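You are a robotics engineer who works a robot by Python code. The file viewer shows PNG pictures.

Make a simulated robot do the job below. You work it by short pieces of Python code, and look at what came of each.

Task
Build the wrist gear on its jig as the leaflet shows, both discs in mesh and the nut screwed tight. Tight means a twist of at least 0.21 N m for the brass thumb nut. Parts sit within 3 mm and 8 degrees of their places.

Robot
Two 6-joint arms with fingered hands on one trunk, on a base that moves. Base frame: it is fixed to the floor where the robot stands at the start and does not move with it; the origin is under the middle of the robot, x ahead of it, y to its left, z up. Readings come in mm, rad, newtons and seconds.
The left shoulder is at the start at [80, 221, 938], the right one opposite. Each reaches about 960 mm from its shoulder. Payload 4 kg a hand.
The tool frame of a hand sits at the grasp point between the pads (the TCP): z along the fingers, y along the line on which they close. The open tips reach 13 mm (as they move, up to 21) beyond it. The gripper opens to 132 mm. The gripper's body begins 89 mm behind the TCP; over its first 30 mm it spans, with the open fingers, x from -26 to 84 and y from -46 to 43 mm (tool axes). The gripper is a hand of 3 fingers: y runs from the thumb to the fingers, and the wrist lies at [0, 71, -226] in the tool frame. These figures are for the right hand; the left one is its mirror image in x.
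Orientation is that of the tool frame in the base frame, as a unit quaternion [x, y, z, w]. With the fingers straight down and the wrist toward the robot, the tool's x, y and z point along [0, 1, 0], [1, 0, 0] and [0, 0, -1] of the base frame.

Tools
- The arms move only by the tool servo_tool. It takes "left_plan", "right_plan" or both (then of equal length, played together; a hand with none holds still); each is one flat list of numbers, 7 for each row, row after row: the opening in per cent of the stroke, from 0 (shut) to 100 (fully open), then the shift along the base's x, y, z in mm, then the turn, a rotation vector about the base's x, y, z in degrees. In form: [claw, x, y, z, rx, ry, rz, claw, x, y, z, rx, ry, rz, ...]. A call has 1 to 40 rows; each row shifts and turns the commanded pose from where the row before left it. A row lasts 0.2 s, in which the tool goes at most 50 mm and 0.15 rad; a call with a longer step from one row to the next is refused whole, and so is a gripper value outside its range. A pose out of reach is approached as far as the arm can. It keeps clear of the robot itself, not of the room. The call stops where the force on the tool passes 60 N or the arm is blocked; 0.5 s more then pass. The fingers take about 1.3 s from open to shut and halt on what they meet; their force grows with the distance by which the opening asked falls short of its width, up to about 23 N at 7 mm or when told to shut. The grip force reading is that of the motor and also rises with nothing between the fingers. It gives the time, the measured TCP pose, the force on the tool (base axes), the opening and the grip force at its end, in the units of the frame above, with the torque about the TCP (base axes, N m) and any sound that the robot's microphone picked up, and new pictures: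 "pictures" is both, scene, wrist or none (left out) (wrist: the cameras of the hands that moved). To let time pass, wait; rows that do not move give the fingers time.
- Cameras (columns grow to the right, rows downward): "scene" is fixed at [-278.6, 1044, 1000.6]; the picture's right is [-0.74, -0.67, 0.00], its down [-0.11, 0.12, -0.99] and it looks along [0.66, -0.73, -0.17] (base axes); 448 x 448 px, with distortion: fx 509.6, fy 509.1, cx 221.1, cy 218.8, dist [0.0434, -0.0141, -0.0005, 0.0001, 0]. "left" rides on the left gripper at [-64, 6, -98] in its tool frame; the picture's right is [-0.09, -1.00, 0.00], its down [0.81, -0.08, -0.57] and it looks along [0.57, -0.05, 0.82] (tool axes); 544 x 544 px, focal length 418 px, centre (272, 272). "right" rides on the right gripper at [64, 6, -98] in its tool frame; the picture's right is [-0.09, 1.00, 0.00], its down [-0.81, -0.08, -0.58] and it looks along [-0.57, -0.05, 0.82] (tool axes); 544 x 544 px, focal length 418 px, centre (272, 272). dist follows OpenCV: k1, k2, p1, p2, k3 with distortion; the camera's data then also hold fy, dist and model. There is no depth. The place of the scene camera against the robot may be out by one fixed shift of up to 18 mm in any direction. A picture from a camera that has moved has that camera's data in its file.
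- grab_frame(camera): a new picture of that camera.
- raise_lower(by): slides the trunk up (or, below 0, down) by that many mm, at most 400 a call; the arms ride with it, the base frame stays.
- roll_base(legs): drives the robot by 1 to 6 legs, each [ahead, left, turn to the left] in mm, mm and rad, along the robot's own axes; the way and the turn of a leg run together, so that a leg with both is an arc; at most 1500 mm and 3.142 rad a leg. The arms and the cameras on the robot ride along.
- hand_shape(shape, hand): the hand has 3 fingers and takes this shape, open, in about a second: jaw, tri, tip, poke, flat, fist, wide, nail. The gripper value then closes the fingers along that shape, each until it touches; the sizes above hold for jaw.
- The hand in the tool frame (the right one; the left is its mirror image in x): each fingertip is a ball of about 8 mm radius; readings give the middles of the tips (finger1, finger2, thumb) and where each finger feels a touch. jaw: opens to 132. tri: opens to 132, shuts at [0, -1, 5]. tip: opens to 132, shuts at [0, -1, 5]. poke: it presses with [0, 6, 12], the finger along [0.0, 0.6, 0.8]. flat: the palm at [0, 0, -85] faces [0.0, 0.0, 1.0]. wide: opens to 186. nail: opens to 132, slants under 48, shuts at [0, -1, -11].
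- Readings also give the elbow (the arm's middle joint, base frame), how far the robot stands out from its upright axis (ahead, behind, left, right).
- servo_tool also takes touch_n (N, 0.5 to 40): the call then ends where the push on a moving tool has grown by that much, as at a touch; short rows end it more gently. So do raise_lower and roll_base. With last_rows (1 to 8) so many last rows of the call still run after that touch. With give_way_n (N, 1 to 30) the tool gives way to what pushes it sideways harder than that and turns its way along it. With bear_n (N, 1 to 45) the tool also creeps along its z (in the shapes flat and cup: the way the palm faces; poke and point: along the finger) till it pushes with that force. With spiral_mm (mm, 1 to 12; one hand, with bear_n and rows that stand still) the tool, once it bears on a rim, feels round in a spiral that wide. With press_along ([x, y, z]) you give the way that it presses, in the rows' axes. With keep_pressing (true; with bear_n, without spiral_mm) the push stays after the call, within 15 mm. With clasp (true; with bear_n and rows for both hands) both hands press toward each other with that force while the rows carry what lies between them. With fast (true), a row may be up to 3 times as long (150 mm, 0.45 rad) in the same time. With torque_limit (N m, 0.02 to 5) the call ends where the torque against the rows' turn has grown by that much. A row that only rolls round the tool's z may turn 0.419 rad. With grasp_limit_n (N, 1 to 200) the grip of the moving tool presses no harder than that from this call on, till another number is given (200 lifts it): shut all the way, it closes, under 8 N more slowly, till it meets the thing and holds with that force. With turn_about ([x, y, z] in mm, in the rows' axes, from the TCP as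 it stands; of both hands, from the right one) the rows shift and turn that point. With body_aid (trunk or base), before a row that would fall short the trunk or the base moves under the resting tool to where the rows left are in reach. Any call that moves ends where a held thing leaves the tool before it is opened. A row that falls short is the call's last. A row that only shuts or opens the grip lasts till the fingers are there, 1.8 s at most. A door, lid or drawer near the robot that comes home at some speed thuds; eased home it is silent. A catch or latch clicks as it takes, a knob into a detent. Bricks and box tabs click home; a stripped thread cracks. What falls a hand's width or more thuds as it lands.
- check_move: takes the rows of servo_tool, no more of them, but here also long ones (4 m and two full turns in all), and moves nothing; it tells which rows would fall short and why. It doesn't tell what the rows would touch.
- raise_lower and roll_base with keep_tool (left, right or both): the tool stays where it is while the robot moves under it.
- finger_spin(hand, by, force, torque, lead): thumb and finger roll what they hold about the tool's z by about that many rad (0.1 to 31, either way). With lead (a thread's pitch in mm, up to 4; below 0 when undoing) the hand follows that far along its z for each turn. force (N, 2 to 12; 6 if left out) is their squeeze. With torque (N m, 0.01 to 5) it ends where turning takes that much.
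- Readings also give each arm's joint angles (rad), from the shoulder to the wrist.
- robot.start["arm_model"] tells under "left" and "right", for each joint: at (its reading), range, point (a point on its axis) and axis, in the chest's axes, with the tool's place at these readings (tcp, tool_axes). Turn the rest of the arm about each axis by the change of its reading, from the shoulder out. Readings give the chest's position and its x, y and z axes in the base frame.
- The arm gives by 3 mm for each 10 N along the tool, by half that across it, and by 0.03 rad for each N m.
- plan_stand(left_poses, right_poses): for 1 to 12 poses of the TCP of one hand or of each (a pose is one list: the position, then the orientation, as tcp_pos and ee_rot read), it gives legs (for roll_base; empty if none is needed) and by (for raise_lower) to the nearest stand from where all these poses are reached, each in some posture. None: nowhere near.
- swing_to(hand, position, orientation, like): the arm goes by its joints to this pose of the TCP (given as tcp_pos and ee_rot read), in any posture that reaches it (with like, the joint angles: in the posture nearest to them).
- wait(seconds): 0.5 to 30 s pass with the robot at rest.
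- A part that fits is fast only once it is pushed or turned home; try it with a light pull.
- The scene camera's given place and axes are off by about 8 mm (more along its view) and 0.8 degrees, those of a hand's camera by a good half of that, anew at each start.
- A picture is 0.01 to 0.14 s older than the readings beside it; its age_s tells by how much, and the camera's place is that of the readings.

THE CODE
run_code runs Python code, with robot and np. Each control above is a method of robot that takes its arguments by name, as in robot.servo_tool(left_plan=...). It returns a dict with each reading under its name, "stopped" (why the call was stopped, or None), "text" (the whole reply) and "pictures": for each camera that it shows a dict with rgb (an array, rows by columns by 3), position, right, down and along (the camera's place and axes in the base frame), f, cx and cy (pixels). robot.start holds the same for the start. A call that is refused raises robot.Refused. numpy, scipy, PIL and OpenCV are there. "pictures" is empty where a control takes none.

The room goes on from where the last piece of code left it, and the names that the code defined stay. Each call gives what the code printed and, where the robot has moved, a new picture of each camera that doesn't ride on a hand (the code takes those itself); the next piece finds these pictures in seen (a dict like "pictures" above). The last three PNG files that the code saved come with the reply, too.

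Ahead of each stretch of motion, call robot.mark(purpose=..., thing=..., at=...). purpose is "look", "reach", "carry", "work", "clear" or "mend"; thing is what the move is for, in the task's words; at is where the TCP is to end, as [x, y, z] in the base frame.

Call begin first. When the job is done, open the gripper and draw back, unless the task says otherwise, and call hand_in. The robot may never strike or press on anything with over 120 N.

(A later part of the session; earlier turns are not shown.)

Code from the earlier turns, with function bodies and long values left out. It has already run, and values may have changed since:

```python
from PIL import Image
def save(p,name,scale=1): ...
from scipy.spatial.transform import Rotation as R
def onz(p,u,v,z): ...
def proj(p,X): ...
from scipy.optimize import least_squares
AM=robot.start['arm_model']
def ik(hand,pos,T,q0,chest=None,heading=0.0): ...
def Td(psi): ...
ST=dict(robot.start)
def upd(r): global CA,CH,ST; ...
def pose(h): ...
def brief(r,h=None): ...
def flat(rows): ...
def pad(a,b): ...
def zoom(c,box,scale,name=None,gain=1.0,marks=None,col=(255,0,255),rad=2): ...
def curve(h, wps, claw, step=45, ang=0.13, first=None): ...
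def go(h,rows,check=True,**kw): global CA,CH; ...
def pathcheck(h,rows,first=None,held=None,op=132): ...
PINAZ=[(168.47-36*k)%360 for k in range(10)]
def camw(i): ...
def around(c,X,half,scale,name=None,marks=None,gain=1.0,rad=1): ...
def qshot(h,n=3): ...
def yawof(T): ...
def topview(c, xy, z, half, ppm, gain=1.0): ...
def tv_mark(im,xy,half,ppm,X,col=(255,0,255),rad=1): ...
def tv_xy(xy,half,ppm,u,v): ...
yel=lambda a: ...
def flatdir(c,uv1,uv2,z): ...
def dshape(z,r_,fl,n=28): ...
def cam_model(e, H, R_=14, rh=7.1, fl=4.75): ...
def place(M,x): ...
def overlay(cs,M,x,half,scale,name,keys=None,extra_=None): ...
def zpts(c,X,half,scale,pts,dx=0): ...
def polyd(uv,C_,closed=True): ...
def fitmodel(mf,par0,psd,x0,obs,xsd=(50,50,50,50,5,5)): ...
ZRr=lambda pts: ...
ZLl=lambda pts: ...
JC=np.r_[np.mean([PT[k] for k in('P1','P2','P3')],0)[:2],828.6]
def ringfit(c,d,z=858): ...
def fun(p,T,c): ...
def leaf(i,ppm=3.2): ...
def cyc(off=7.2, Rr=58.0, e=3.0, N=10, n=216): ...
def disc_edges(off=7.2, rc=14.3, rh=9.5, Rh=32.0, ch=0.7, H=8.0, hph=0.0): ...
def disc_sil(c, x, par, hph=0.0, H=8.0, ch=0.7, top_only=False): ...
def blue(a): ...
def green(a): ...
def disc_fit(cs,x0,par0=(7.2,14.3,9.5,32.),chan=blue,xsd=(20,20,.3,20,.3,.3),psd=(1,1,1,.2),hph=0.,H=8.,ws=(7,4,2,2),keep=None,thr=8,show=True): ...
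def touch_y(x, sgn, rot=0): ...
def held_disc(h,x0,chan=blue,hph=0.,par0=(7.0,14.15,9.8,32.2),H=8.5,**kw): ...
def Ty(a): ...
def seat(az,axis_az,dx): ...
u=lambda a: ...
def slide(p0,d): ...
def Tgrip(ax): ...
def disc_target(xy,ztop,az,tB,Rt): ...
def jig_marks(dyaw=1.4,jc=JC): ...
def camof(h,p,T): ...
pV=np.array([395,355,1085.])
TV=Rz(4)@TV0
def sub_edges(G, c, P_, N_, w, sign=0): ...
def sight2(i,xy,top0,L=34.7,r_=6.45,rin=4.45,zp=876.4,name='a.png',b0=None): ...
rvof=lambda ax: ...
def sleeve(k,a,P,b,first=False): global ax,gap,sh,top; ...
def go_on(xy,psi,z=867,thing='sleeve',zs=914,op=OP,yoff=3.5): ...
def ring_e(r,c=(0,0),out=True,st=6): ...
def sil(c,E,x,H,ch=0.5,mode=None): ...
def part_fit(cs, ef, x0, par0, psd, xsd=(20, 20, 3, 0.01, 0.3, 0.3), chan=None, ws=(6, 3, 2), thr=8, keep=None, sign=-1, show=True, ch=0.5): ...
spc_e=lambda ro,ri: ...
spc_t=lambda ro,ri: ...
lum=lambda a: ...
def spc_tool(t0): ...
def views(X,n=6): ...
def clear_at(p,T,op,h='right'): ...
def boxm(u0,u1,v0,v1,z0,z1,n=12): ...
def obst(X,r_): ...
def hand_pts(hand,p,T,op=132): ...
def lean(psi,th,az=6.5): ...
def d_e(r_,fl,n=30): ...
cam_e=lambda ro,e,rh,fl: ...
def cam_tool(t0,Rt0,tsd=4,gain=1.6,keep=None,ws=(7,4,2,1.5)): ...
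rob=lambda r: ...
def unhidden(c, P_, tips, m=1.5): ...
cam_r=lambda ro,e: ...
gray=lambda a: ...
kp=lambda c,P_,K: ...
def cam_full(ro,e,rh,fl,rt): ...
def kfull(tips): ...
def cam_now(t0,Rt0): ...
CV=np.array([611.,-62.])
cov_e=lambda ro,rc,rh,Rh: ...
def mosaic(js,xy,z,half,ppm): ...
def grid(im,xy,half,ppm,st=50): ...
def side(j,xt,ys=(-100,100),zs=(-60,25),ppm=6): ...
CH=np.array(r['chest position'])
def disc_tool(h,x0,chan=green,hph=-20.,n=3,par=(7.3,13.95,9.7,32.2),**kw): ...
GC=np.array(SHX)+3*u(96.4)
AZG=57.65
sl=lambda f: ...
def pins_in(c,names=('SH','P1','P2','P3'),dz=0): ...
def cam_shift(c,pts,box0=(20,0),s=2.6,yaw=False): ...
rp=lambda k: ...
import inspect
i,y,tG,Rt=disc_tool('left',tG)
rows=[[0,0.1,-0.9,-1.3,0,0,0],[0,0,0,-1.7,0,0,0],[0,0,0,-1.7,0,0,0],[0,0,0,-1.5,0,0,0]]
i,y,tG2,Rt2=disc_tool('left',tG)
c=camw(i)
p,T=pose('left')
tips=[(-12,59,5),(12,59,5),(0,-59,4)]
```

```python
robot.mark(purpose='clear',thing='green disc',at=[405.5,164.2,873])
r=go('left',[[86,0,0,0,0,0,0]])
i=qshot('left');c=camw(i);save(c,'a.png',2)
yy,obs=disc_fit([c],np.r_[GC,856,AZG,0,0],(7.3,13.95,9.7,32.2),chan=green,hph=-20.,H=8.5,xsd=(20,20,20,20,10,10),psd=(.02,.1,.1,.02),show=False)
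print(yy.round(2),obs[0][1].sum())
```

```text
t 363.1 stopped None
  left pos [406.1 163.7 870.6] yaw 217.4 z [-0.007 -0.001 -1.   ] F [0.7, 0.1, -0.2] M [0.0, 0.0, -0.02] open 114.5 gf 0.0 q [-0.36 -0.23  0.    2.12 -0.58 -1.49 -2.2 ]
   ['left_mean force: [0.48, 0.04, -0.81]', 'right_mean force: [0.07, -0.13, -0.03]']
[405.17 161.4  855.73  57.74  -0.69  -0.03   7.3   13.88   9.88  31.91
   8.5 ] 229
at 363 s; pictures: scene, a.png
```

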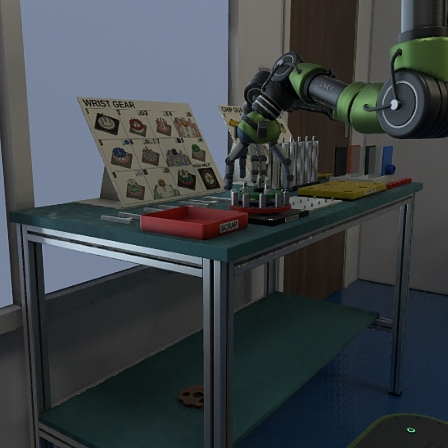

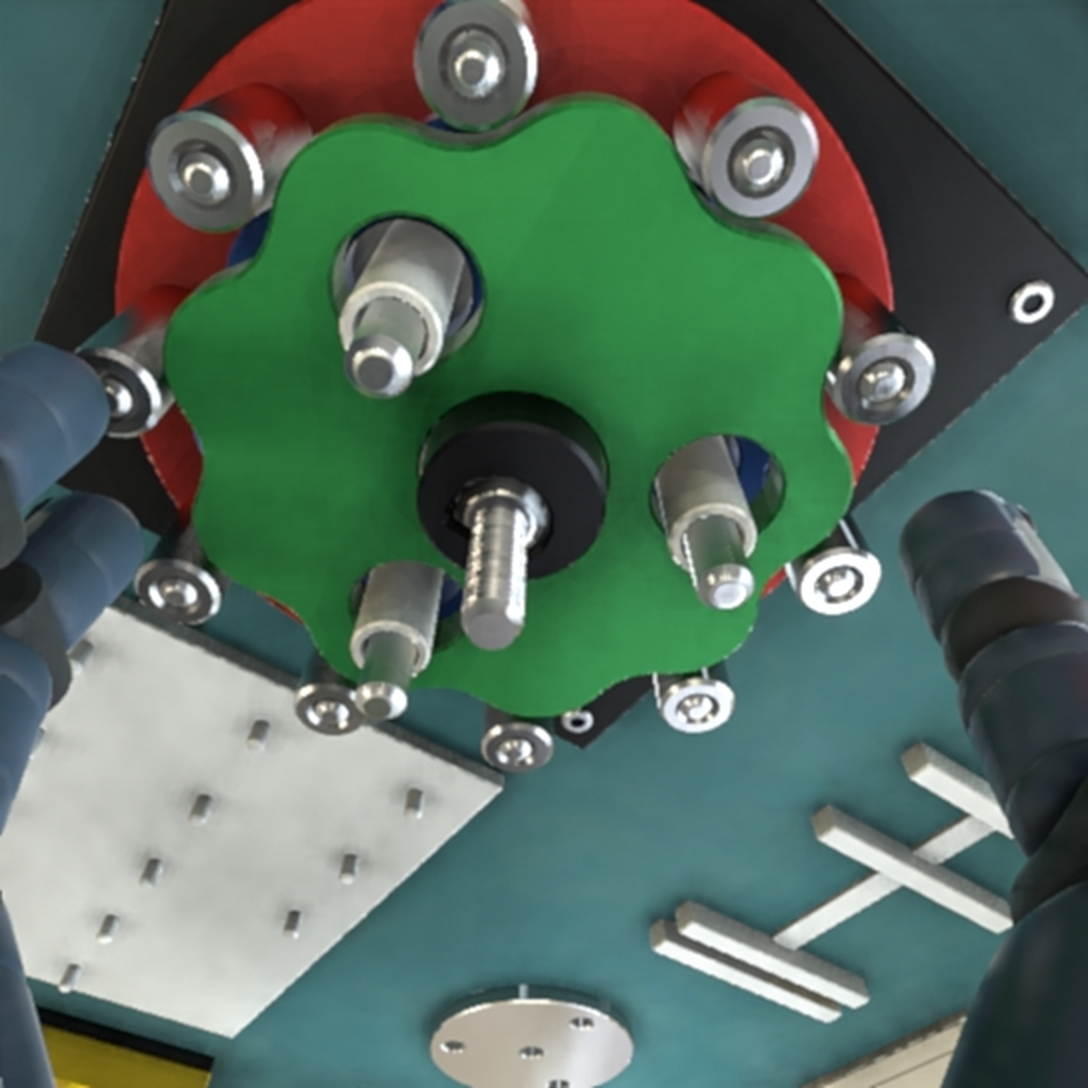

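```python
p,T=pose('left')
print(pV, np.round(TV,2))
wps=[(p+[0,0,35],T),(np.array([402,230,960.]),R.from_rotvec(0.35*R.from_matrix(TV@T.T).as_rotvec()).as_matrix()@T),(np.array([395,355,1004.]),TV)]
rows=curve('left',wps,86)
print(np.round(rows,1))
print(robot.check_move(left_plan=flat(rows))['text'])
pathcheck('left',rows,op=114)
```

```text
[ 395.  355. 1085.] [[ 0.44 -0.9  -0.08]
 [-0.77 -0.33 -0.55]
 [ 0.47  0.3  -0.83]]
[[86.  -0.1  2.3 44.4 -0.4  0.  -0.2]
 [86.  -2.  32.7 28.4 -5.9  0.1 -2.1]
 [86.  -2.3 38.7 20.5 -6.9  0.1 -2.5]
 [86.  -2.2 38.9 18.1 -6.9  0.1 -2.5]
 [86.  -2.2 39.3 13.7 -7.   0.1 -2.5]
 [86.  -2.1 39.3  8.4 -6.9  0.1 -2.5]]
every row is in reach
left fingertips at the last pose, as now bent (base frame): [[331.0, 340.0, 1015.0], [342.0, 322.0, 1026.0], [454.0, 374.0, 983.0]]
[406. 166. 915.] {'leaf': 252, 'chip': 563, 'rack': 326}
[404. 199. 943.] {'leaf': 261, 'chip': 603, 'rack': 375}
[402. 237. 964.] {'leaf': 265, 'chip': 642, 'rack': 415}
[399. 276. 982.] {'leaf': 271, 'chip': 676, 'rack': 454}
[397. 316. 996.] {'leaf': 279, 'chip': 708, 'rack': 495}
[ 395.  355. 1004.] {'leaf': 288, 'chip': 740, 'rack': 537}
at 363 s; pictures: scene
```

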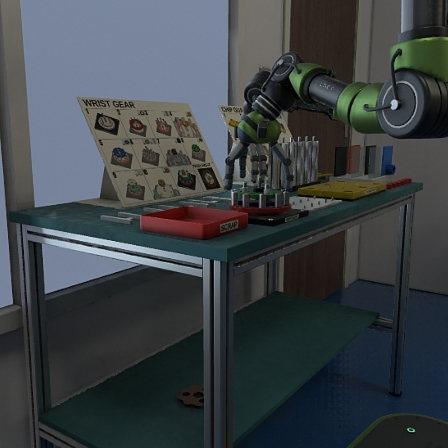

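```python
iC=qshot('right',4);c=camw(iC);save(c,'a.png',2)
print(pose('right'), CV)
im=topview(c,(611,-62),806.5,60,8);Image.fromarray(im).save('b.png')
```

```text
(array([612.4, -63.9, 860.2]), array([[-0.4999765 , -0.86603724,  0.00173207],
       [-0.86603724,  0.4999785 ,  0.00100004],
       [-0.00173207, -0.00100004, -0.999998  ]])) [611. -62.]
at 363 s; pictures: a.png, b.png
```

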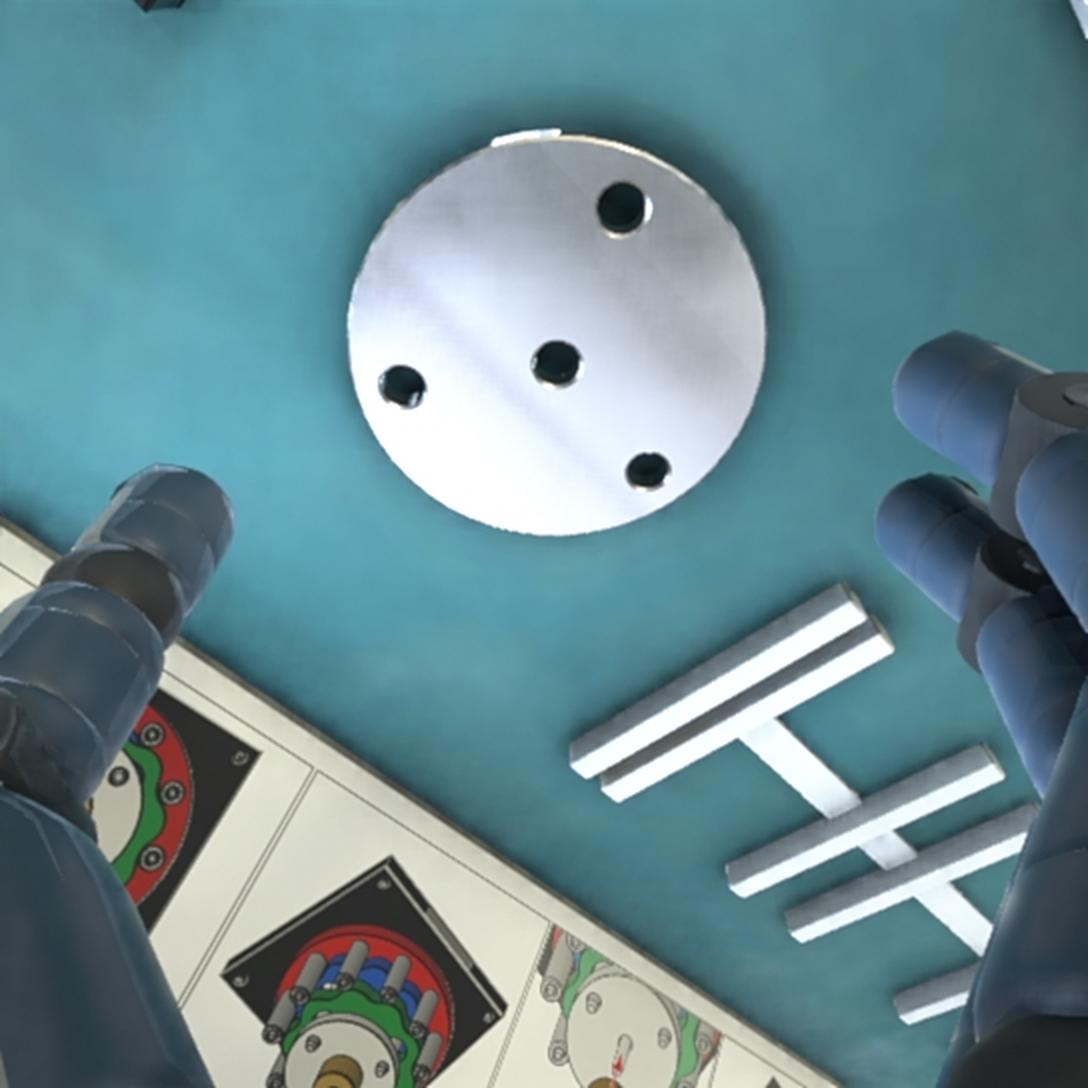

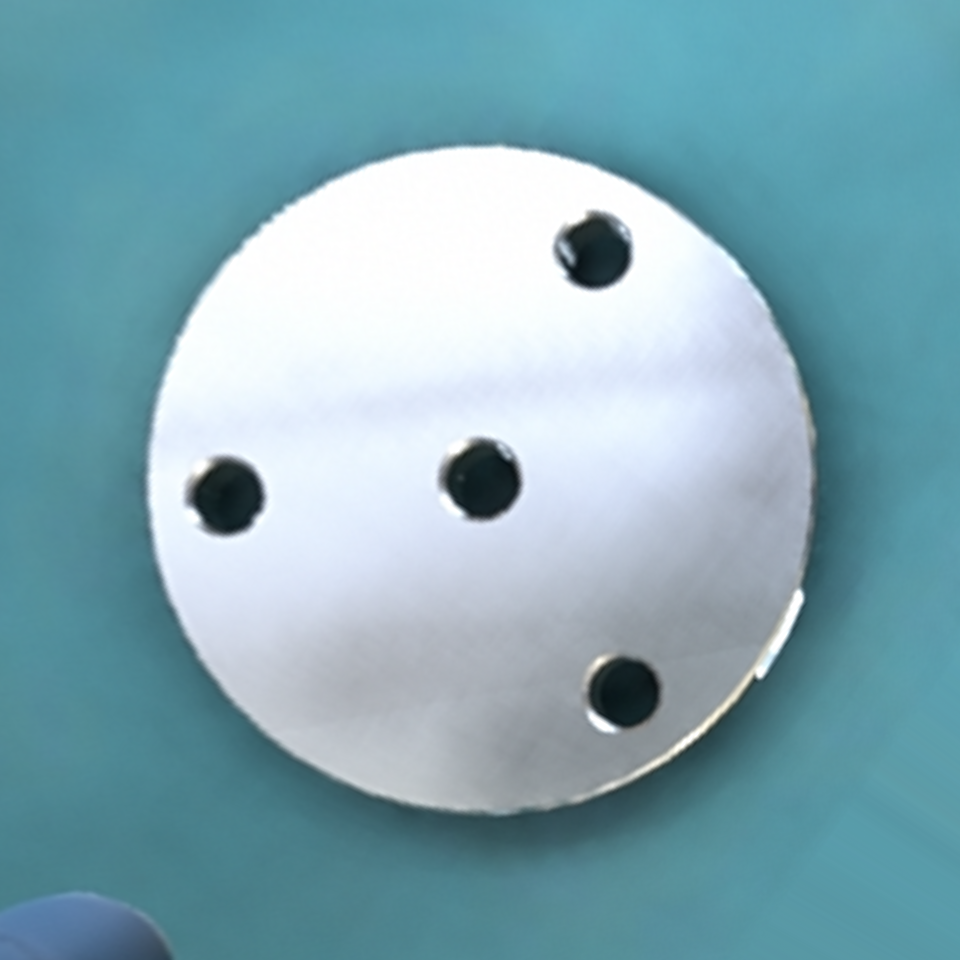

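```python
c=camw(iC)
im=topview(c,(620,70),809.2,80,6);im=grid(im,(620,70),80,6,20);Image.fromarray(np.array(im)).save('b.png')
print(ST['right_fingertips'])
for nm,(a,b) in dict(r1a=(864,618),r1b=(846,598),r1c=(574,762),r1d=(586,778),r2a=(893,648),r2b=(876,628),r2c=(604,786),r2d=(619,800),r3a=(1003,776),r3b=(986,757),r3c=(727,879),r3d=(741,896)).items():
    print(nm,onz(c,a/2,b/2,809.2).round(1))
im=zoom(c,(270,280,460,410),5.5,'a.png')
```

```text
[[12.0, 57.8, 5.0], [-11.7, 58.7, 5.1], [-0.1, -59.0, 3.6]]
r1a [586.7  33.7 809.2]
r1b [587.7  25.3 809.2]
r1c [673.6  36.6 809.2]
r1d [674.6  44.2 809.2]
r2a [584.6  47.1 809.2]
r2b [585.5  38.4 809.2]
r2c [672.3  50.1 809.2]
r2d [672.1  57.8 809.2]
r3a [577.6 111.5 809.2]
r3b [578.9 100.8 809.2]
r3c [665.  110.7 809.2]
r3d [665.8 121.7 809.2]
at 363 s; pictures: b.png, a.png
```

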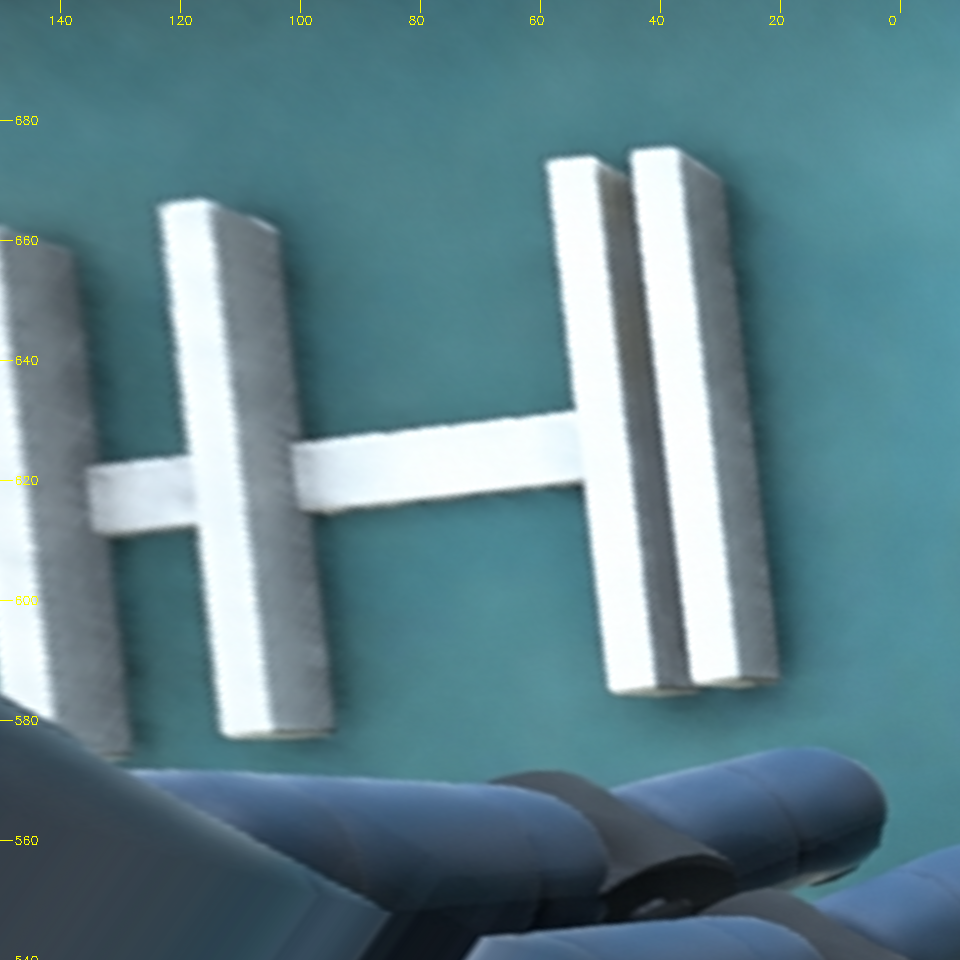

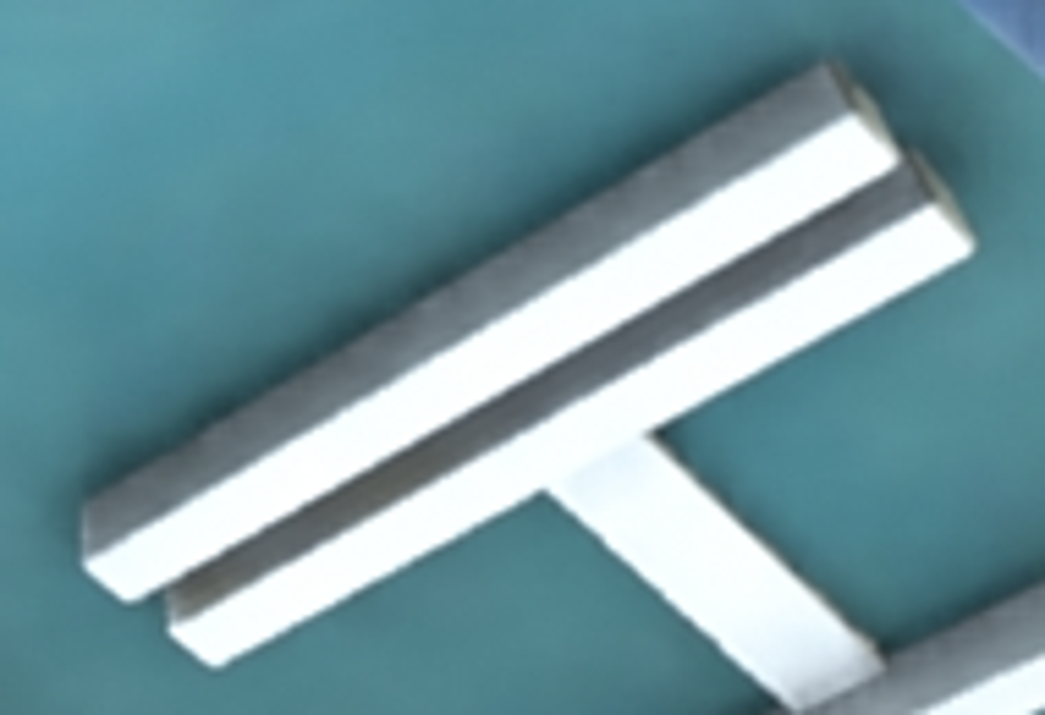

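```python
for psi in (115,120,130,150):
    print(psi,clear_at([611,-62,814],Td(psi),100))
print(clear_at([615,-22,814],Td(150),84),clear_at([617,41,814],Td(150),100))
q0=ST['right_joint angles']
for P,psi in (((611,-62,814),120),((615,-22,814),150),((617,41,814),150),((405.5,160,900),182.5),((405.5,160,870),182.5),((405.5,160,870),190)):
    q,e=ik('right',np.array(P,float),Td(psi),q0,CH);print(P,psi,q.round(2),round(e,2));q0=q
print(np.array(AM['right']['range']).round(2))
```

```text
115 {'leaf': (91, 5), 'chip': (190, 5), 'rack': (16, 5)}
120 {'leaf': (86, 5), 'chip': (189, 5), 'rack': (21, 5)}
130 {'leaf': (75, 5), 'chip': (189, 5), 'rack': (32, 5)}
150 {'leaf': (58, 5), 'chip': (198, 5), 'rack': (20, 13)}
{'leaf': (56, 5), 'chip': (240, 5), 'rack': (56, 13)} {'leaf': (42, 5), 'chip': (292, 5), 'rack': (118, 13)}
(611, -62, 814) 120 [-0.42  0.46  0.    1.1   2.45  1.49  1.5 ] 0.0
(615, -22, 814) 150 [-0.46  0.41  0.    1.17  2.53  1.22  1.09] 0.0
(617, 41, 814) 150 [-0.56  0.52  0.    0.99  2.49  1.22  1.22] 0.0
(405.5, 160, 900) 182.5 [-0.98  0.22  0.    1.69  2.6   1.47  0.86] 0.0
(405.5, 160, 870) 182.5 [-0.98  0.21  0.    1.63  2.59  1.4   0.91] 0.0
(405.5, 160, 870) 190 [-0.97  0.19  0.    1.65  2.65  1.34  0.78] 0.0
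[[-1.87  1.87]
 [-1.15  2.16]
 [ 0.    0.  ]
 [ 0.03  2.57]
 [-2.86  2.86]
 [-2.01  2.01]
 [-3.    3.  ]]
at 363 s; pictures: none, as the robot has not moved
```

```python
robot.mark(purpose='reach',thing='steel cover',at=[611.1,-62.1,819])
rl=rows
rr=curve('right',[(np.array([611.1,-62.1,835.]),Td(128)),(np.array([611.1,-62.1,820.]),Td(122))],76,step=12,ang=0.1)
rl,rr=pad(rl,rr);print(np.round(rr,1))
print(robot.check_move(left_plan=flat(rl),right_plan=flat(rr))['text'][:60])
r=upd(robot.servo_tool(left_plan=flat(rl),right_plan=flat(rr)));brief(r)
iL=qshot('left');iR=qshot('right')
c=camw(iL);around(c,np.r_[JC[:2],855],110,4.5,'a.png')
c=camw(iR);save(c,'b.png',2)
```

```text
[[ 76.   -0.5   0.6  -2.2  -0.    0.   -4.9]
 [ 76.   -0.4   0.5  -4.6  -0.    0.   -4.9]
 [ 76.   -0.3   0.4  -6.5  -0.    0.   -4.9]
 [ 76.   -0.2   0.2  -7.7  -0.    0.   -4.9]
 [ 76.   -0.    0.   -9.1  -0.    0.   -4.8]
 [ 76.    0.    0.  -10.1   0.   -0.   -3.7]]
every row is in reach
left fingertips at the last pose, as n
t 365.1 stopped None
  left pos [ 395.3  355.8 1004.4] yaw 199.9 z [-0.079 -0.552 -0.83 ] F [0.1, 0.9, -0.2] M [0.04, -0.01, 0.0] open 115.0 gf 0.1 q [ 0.72  0.07  0.    2.17  0.56 -1.9  -2.98]
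  right pos [609.2 -61.8 822.6] yaw 121.9 z [ 0.     0.006 -1.   ] F [0.7, -0.3, -0.3] M [0.02, -0.01, 0.0] open 100.3 gf 0.0 q [-0.42  0.44  0.    1.16  2.45  1.5   1.45]
at 365 s; pictures: scene, a.png, b.png
```

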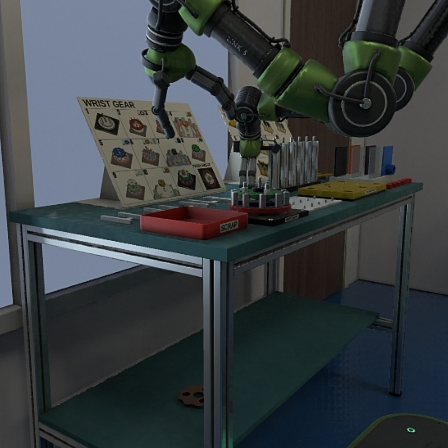

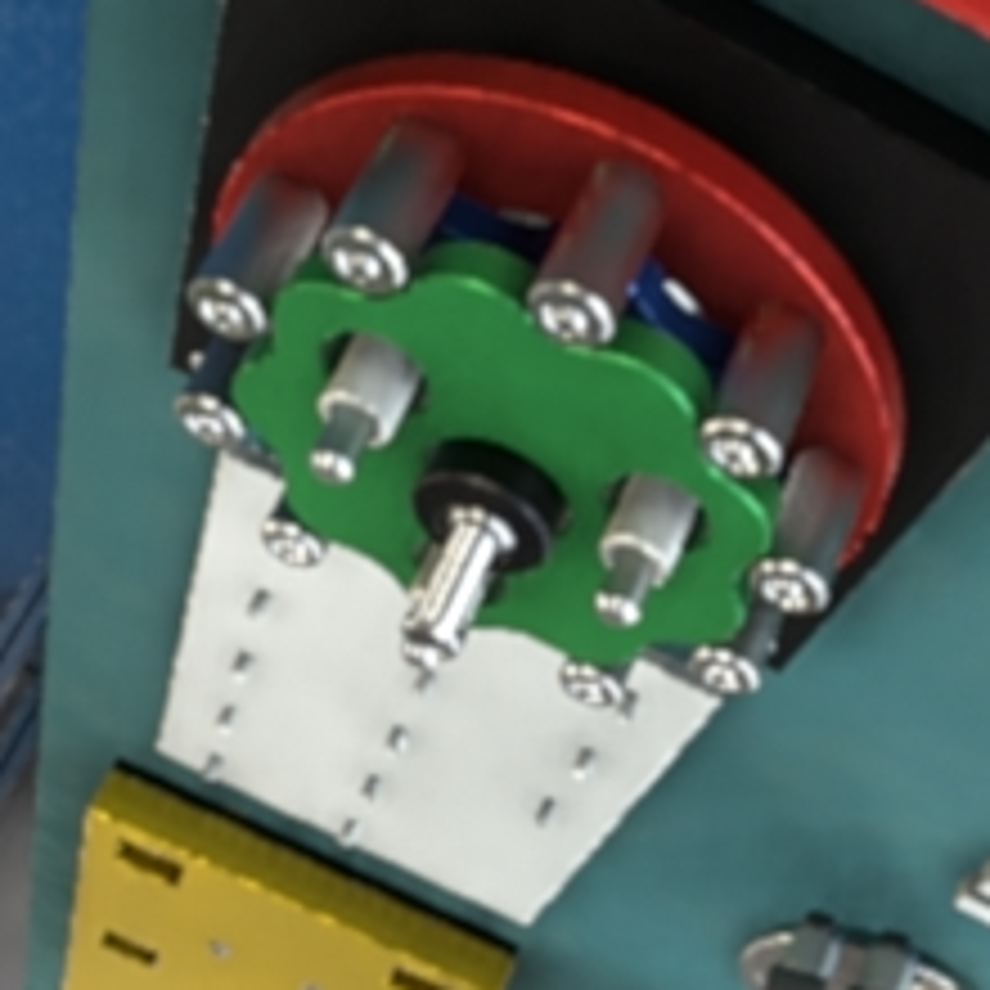

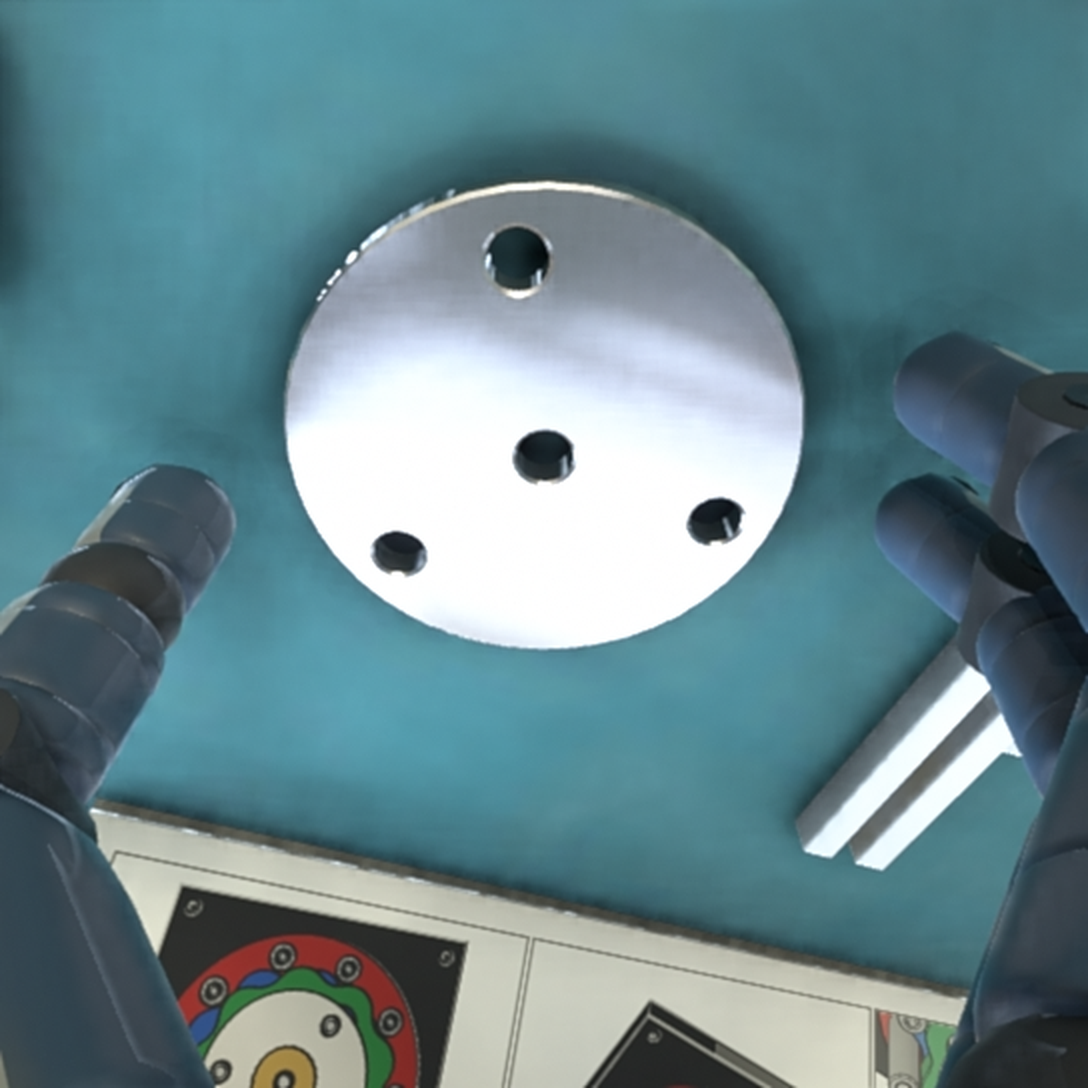

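```python
def red(rgb): return rgb[...,0].astype(np.float32)
from scipy.ndimage import map_coordinates, gaussian_filter
def cov_model(c,x,ro=42.,rh=4.9,H=5.5,ch=0.6,st=5):
    Rm=R.from_euler('zyx',x[3:6],degrees=True).as_matrix();o=Rm.T@(np.array(c['position'])-x[:3])
    a=np.radians(np.arange(0,360,st));uu=np.stack([np.cos(a),np.sin(a),0*a],1)
    near=(uu@o)>ro
    P=uu*ro;P[:,2]=np.where(near,-H+ch,-ch)
    # far side: the top edge of the chamfer hides its foot when the view is flatter than 45 degrees
    flatv=(~near)&((ro-uu@o)>o[2]);P[flatv]=uu[flatv]*(ro-ch)
    Ps=[P];Ns=[uu];K=[np.zeros(len(a),int)]
    b=np.radians(np.arange(0,360,20));vv=np.stack([np.cos(b),np.sin(b),0*b],1)
    for k,cc in enumerate([(0,0)]+[32*u(t) for t in (0,120,240)]):
        Ps.append(np.r_[cc,0]+vv*rh);Ns.append(-vv);K.append(np.full(len(b),k+1))
    P=np.concatenate(Ps)@Rm.T+x[:3];N=np.concatenate(Ns)@Rm.T
    return P,N,np.concatenate(K)
def cov_fit(c,x0,xsd=(20,20,20,20,10,10),ws=(9,5,2.5,2),ro=42.,tips=None,name=None,rho=None,fitr=False):
    G=gaussian_filter(red(c['rgb']),0.6);x=np.r_[np.array(x0,float),4.7,ro];x00=x.copy()
    for w in ws:
        P,N,K=cov_model(c,x[:6],x[7],x[6]);uv=proj(c,P);n=proj(c,P+N*0.3)-uv
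        tg=proj(c,P+np.cross(R.from_euler('zyx',x[3:6],degrees=True).as_matrix()[:,2],N)*0.3)-uv;tg/=np.linalg.norm(tg,axis=1)[:,None]
        n=n-(n*tg).sum(1)[:,None]*tg;n/=np.linalg.norm(n,axis=1)[:,None]
        s=np.arange(-w,w+.01,0.2);Q=uv[:,None]+s[None,:,None]*n[:,None]
        val=lambda Q:map_coordinates(G,[Q[...,1]-.5,Q[...,0]-.5],order=1,mode='nearest')
        g=val(Q-0.7*n[:,None])-val(Q+0.7*n[:,None]);j=g.argmax(1);gm=g.max(1)
        ok=(gm>12)&(j>0)&(j<len(s)-1)&(uv.min(1)>3)&(uv.max(1)<541)
        if tips is not None: ok&=unhidden(c,P,tips)
        ob=uv+s[j][:,None]*n
        def f(z):
            P2,_,_=cov_model(c,z[:6],z[7],z[6]);d=((proj(c,P2)-ob)*n).sum(1)
            return np.r_[d[ok],(z[:6]-x00[:6])/np.array(xsd),(z[6]-4.7)/0.5,(z[7]-ro)/(1 if fitr else 0.003)]
        sol=least_squares(f,x,loss='soft_l1',f_scale=0.5);x=sol.x
    res=f(x)[:ok.sum()]
    if name:
        P,N,K=cov_model(c,x[:6],x[7],x[6]);around(c,x[:3],170,3,name,marks=proj(c,P[ok]))
    return x,ok.sum(),np.median(np.abs(res))
for i in (iC,iR):
    c=camw(i);x,n,e=cov_fit(c,[611,-62,806.9,93.8,0,0],xsd=(20,20,.01,20,.01,.01),fitr=True,name='a.png');print(x.round(2),n,e.round(2))
    x,n,e=cov_fit(c,[611,-62,806.9,93.8,0,0]);print('  free',x.round(2),n,e.round(2),'in tool',(c['Tm'].T@(x[:3]-c['p'])).round(2),c['p'].round(1))
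```

```text
[611.   -62.26 806.9   93.82  -0.     0.     4.57  41.7 ] 141 0.56
  free [611.26 -61.76 805.    93.69  -1.06   1.16   4.56  42.  ] 142 0.38 in tool [-1.11  1.45 55.62] [611.9 -63.5 860.6]
[610.23 -62.02 806.9   93.75   0.     0.     4.88  41.88] 127 0.46
  free [610.16 -62.21 806.34  93.76  -0.79   0.97   4.72  42.  ] 129 0.44 in tool [-0.36 -1.16 15.89] [609.3 -61.5 822.2]
at 365 s; pictures: a.png
```

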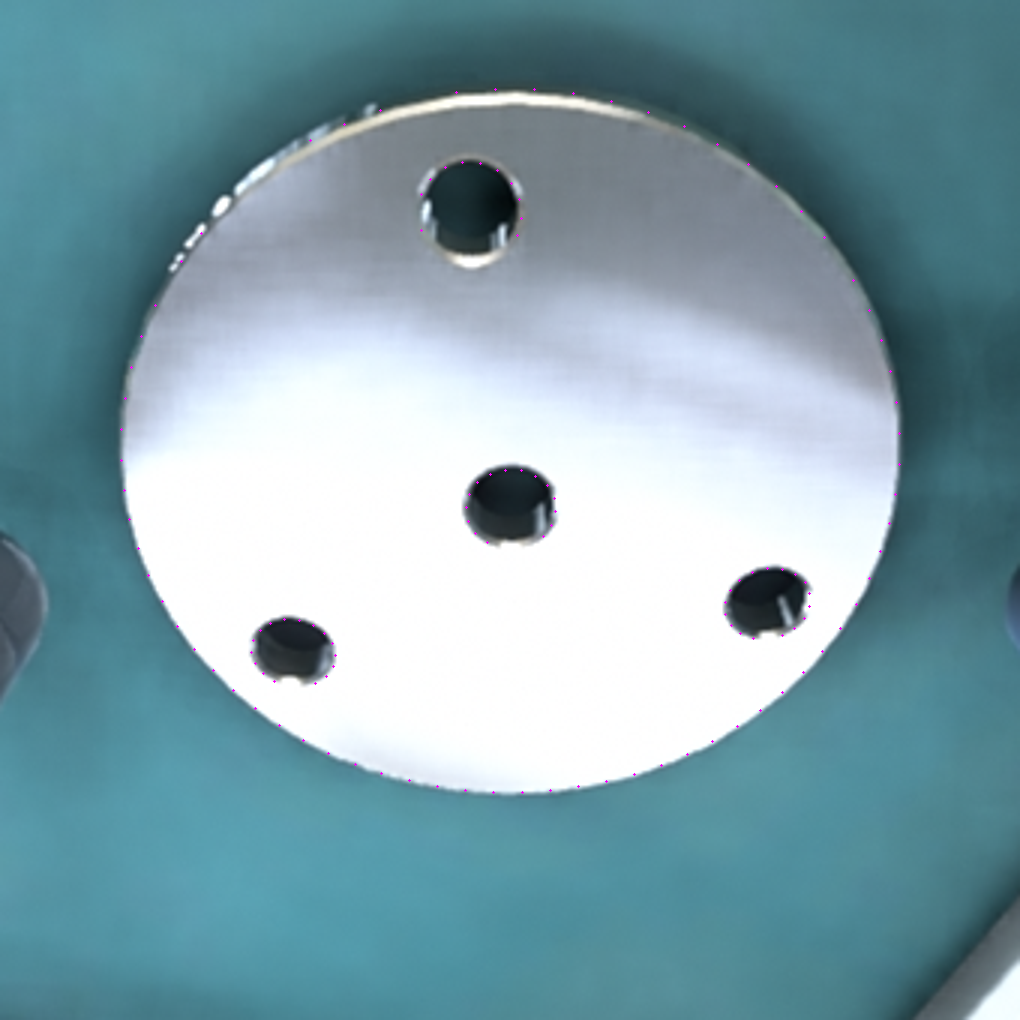

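```python
def cov_model(c,x,ro=42.,rh=4.9,H=5.5,ch=0.6,st=5):
    Rm=R.from_euler('zyx',x[3:6],degrees=True).as_matrix();o=Rm.T@(np.array(c['position'])-x[:3])
    a=np.radians(np.arange(0,360,st));uu=np.stack([np.cos(a),np.sin(a),0*a],1)
    P=uu*ro;P[:,2]=-ch
    Ps=[P];Ns=[uu];K=[np.zeros(len(a),int)]
    b=np.radians(np.arange(0,360,20));vv=np.stack([np.cos(b),np.sin(b),0*b],1)
    for k,cc in enumerate([(0,0)]+[32*u(t) for t in (0,120,240)]):
        Ps.append(np.r_[cc,-0.1]+vv*rh);Ns.append(-vv);K.append(np.full(len(b),k+1))
    P=np.concatenate(Ps)@Rm.T+x[:3];N=np.concatenate(Ns)@Rm.T
    return P,N,np.concatenate(K)
for i in (iC,iR):
    c=camw(i);x,n,e=cov_fit(c,[611,-62,806.9,93.8,0,0],xsd=(20,20,.01,20,.01,.01),fitr=True,name='a.png');print(x.round(2),n,e.round(2))
    x,n,e=cov_fit(c,[611,-62,806.9,93.8,0,0]);print('  free',x.round(2),n,e.round(2),'in tool',(c['Tm'].T@(x[:3]-c['p'])).round(2),c['p'].round(1))
robot.mark(purpose='reach',thing='steel cover',at=[610.3,-62.3,814.5])
r=go('right',[[76,0.9,-0.7,-4.5,0,0,0]])
r=go('right',[[76,0,0,0,0,0,0]]*3+[[0,0,0,0,0,0,0]]*2,bear_n=5,grasp_limit_n=4)
print(r['text'])
i=qshot('right');c=camw(i);x,n,e=cov_fit(c,[611,-62,806.9,93.8,0,0],tips=ST['right_fingertips']);print('  free',x.round(2),n,e.round(2),'in tool',(c['Tm'].T@(x[:3]-c['p'])).round(2),c['p'].round(1));save(c,'a.png',2)
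```

```text
[610.92 -62.31 806.9   93.75  -0.     0.     4.56  41.77] 139 0.43
  free [611.18 -61.81 805.16  93.67  -1.17   1.02   4.54  42.  ] 137 0.24 in tool [-1.03  1.49 55.46] [611.9 -63.5 860.6]
[609.96 -62.21 806.9   93.57  -0.     0.     4.68  42.09] 136 0.44
  free [610.07 -62.17 806.4   93.67  -0.93   0.76   4.67  42.  ] 137 0.42 in tool [-0.3  -1.08 15.83] [609.3 -61.5 822.2]
t 365.8 stopped None
  right pos [611.1 -61.4 816. ] yaw 121.9 z [-0.002  0.006 -1.   ] F [0.7, -0.8, 0.3] M [0.05, 0.02, -0.02] open 100.3 gf 0.1 q [-0.42  0.44  0.    1.14  2.45  1.49  1.46]
t 367.9 stopped None
  right pos [611.9 -59.9 815. ] yaw 121.9 z [-0.001  0.01  -1.   ] F [-1.6, 1.9, 7.2] M [0.1, 0.09, -0.02] open 77.5 gf 2.3 q [-0.42  0.45  0.    1.12  2.46  1.47  1.47]
   ['left_mean force: [-0.04, 0.04, -0.13]', 'right_mean force: [-0.22, 0.23, 3.91]', 'right_touch: [[12.4, 45.6, 11.9], [-10.1, 45.3, 11.5], [1.2, -50.2, 11.2]]']
time: 367.9
left_tcp_pos: [394.9, 356.1, 1004.2]
left_ee_rot: [0.805, -0.516, 0.121, 0.265]
left_contact_force: [0.8, -0.7, 1.0]
left_mean force: [-0.04, 0.04, -0.13]
left_ft_torque: [-0.03, -0.01, 0.02]
left_opening: 115.0
left_grasp_force: 0.1
left_shape: jaw
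left_fingertips: [[-12.1, 64.8, 5.4], [12.4, 64.6, 6.6], [0.4, -66.3, 3.5]]
left_joint angles: [0.723, 0.073, 0.0, 2.173, 0.56, -1.901, -2.976]
left_elbow: [128.9, 263.4, 1032.2]
right_tcp_pos: [611.9, -59.9, 815.0]
right_ee_rot: [-0.275, 0.961, 0.005, 0.001]
right_contact_force: [-1.6, 1.9, 7.2]
right_mean force: [-0.22, 0.23, 3.91]
right_ft_torque: [0.1, 0.09, -0.02]
right_opening: 77.5
right_grasp_force: 2.3
right_shape: tri
right_fingertips: [[11.7, 45.9, 4.9], [-12.0, 45.1, 5.0], [0.6, -49.4, 3.6]]
right_touch: [[12.4, 45.6, 11.9], [-10.1, 45.3, 11.5], [1.2, -50.2, 11.2]]
right_joint angles: [-0.415, 0.447, 0.0, 1.121, 2.457, 1.473, 1.466]
right_elbow: [263.8, -142.7, 1082.4]
right joints allow a turn about the tool's z of: [1.222, -0.873]
trunk travel left (down, up): [-655.0, 185.0]
robot x, y, heading: [0.5, 0.2, 0.001]
stands out: [661.0, 290.0, 517.0, 314.0]
chest position: [2.9, 0.7, 1401.9]
chest axes: [[1.0, 0.0001, -0.0015], [-0.0001, 1.0, -0.0012], [0.0015, 0.0012, 1.0]]
  free [611.08 -62.18 807.2   93.64  -0.7    0.49   4.67  42.  ] 127 0.48 in tool [ 1.58 -0.94  7.08] [611.9 -60.6 814.3]
at 368 s; pictures: scene, a.png
```

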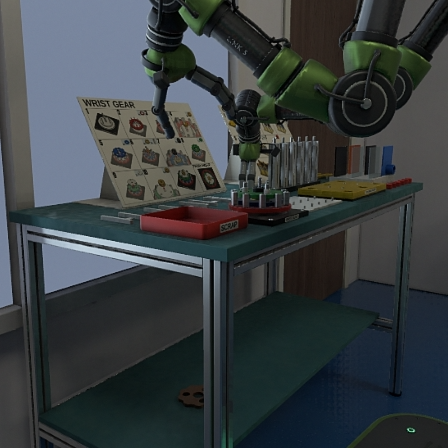

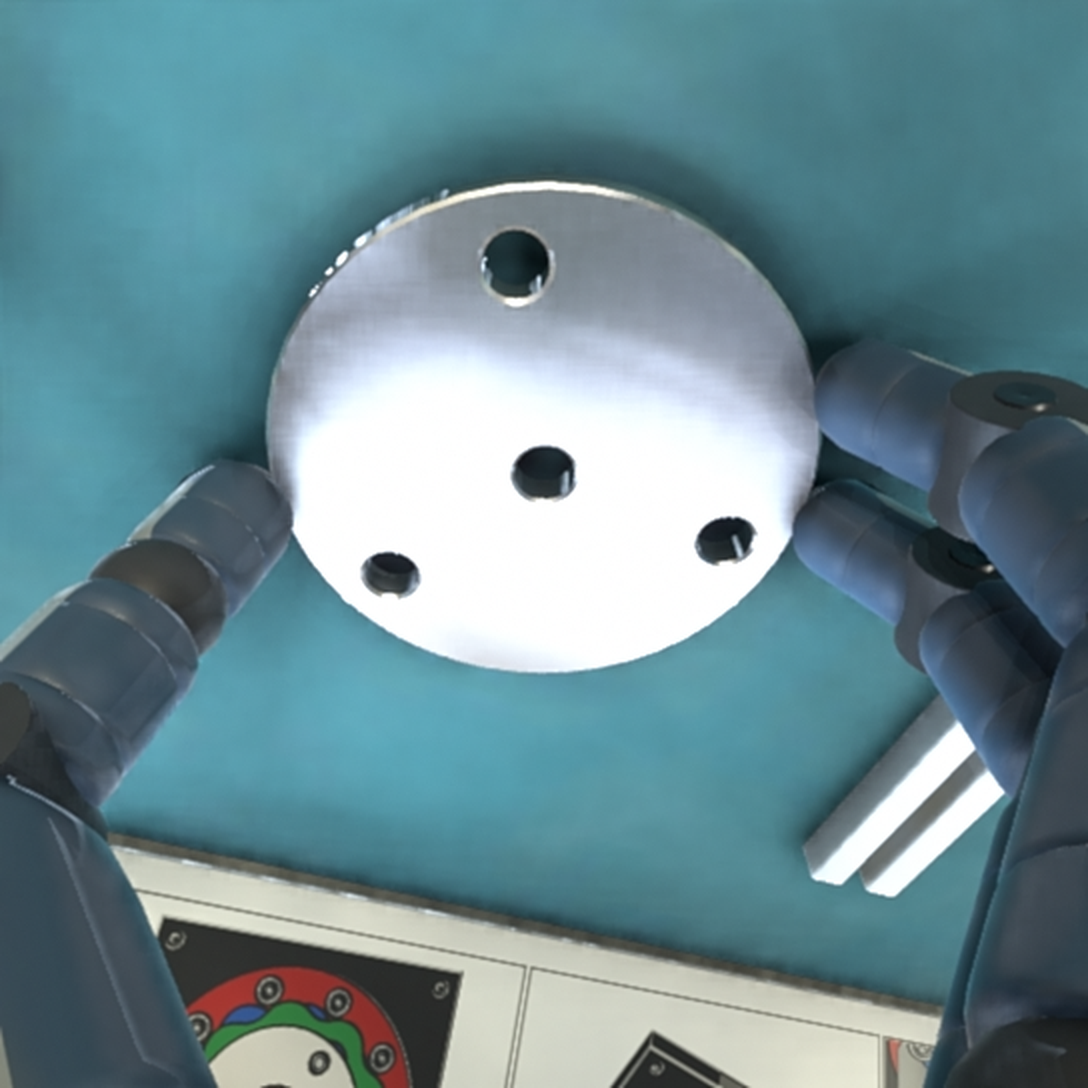

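```python
def cov_now(x0,h='right',name=None,**kw):
    i=qshot(h);c=camw(i);x,n,e=cov_fit(c,x0,tips=ST[h+'_fingertips'] if h=='right' else None,name=name,**kw)
    t=c['Tm'].T@(x[:3]-c['p']);Rt=c['Tm'].T@R.from_euler('zyx',x[3:6],degrees=True).as_matrix()
    print('shot',i,'cover',x[:6].round(2),n,e.round(2),'in tool',t.round(2),'normal',Rt[:,2].round(3),'tcp',c['p'].round(1));return i,x[:6],t,Rt
robot.mark(purpose='carry',thing='steel cover',at=[615,-19,814])
rows=[[0,3.5*k,41.5*k,0,0,0,28*k] for k in (0.14,0.24,0.24,0.24,0.14)]
r=go('right',rows,bear_n=6)
print(ST['right_fingertips'])
i,xc,tC,RtC=cov_now([614.6,-20.7,807,121.6,0,0]);save(camw(i),'a.png',2)
```

```text
t 369.4 stopped None
  right pos [615.4 -19.8 813.2] yaw 149.6 z [-0.005  0.001 -1.   ] F [-0.2, -2.1, 6.2] M [0.03, 0.09, 0.03] open 74.9 gf 3.9 q [-0.46  0.41  0.    1.17  2.54  1.22  1.1 ]
   ['right_touch: [[11.0, 42.4, 10.3], [-10.6, 40.8, 11.2], [0.6, -43.3, 6.6]]']
[[11.6, 44.5, 4.7], [-12.0, 42.7, 5.1], [0.8, -49.2, 3.9]]
shot 187 cover [615.63 -22.89 806.09 120.89  -0.54   0.74] 121 0.39 in tool [ 2.22 -1.53  7.06] normal [ 0.018  0.007 -1.   ] tcp [615.5 -20.2 813.2]
at 369 s; pictures: scene, a.png
```

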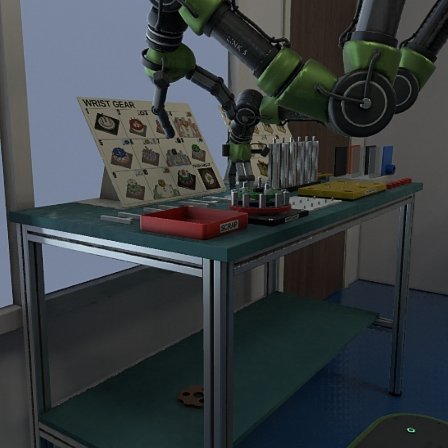

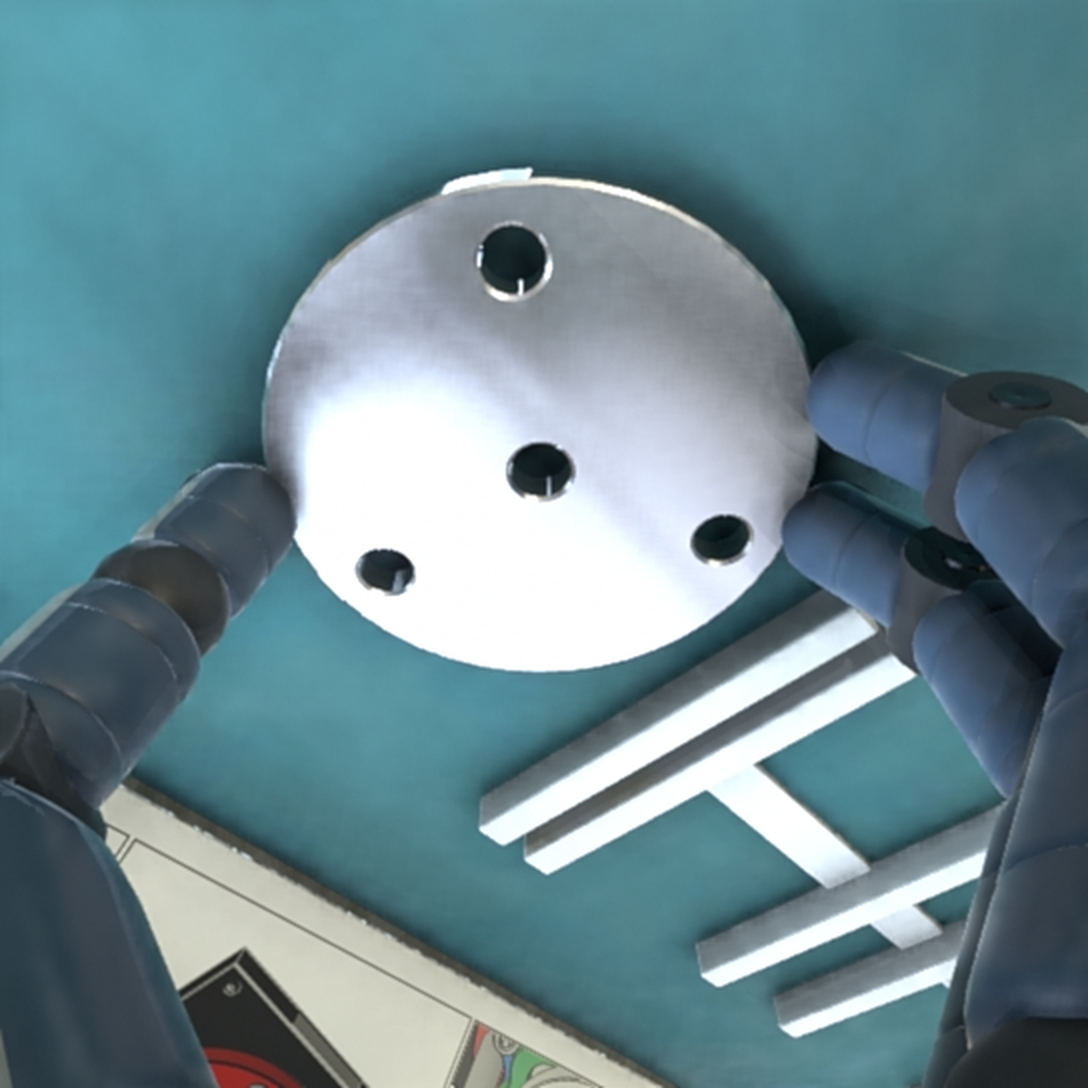

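```python
robot.mark(purpose='reach',thing='steel cover',at=[615.4,-19.8,812.5])
r=go('right',[[0,0,0,0,0.2,0.35,0],[0,0,0,0,0,0,0],[0,0,0,0,0,0,0]],bear_n=18,grasp_limit_n=8,keep_pressing=True)
print(ST['right_fingertips'])
i,xc,tC,RtC=cov_now(xc);save(camw(i),'a.png',2)
```

```text
t 370.2 stopped None
  right pos [616.  -19.8 812.9] yaw 149.7 z [-0.005  0.004 -1.   ] F [-3.4, -4.8, 18.3] M [0.07, 0.19, -0.01] open 74.1 gf 4.9 q [-0.46  0.42  0.    1.16  2.54  1.22  1.09]
   ['left_mean force: [0.36, -0.38, 0.03]', 'right_mean force: [-1.38, -4.42, 14.92]', 'right_touch: [[10.8, 45.2, 11.3], [-11.1, 43.2, 11.8], [0.0, -47.4, 9.4]]']
[[11.7, 46.0, 5.3], [-12.0, 44.0, 5.8], [0.2, -48.0, 3.2]]
shot 188 cover [615.57 -22.17 806.72 121.    -0.64   0.87] 125 0.43 in tool [ 2.25 -0.93  6.84] normal [ 0.017  0.009 -1.   ] tcp [615.9 -19.8 813.6]
at 370 s; pictures: scene, a.png
```

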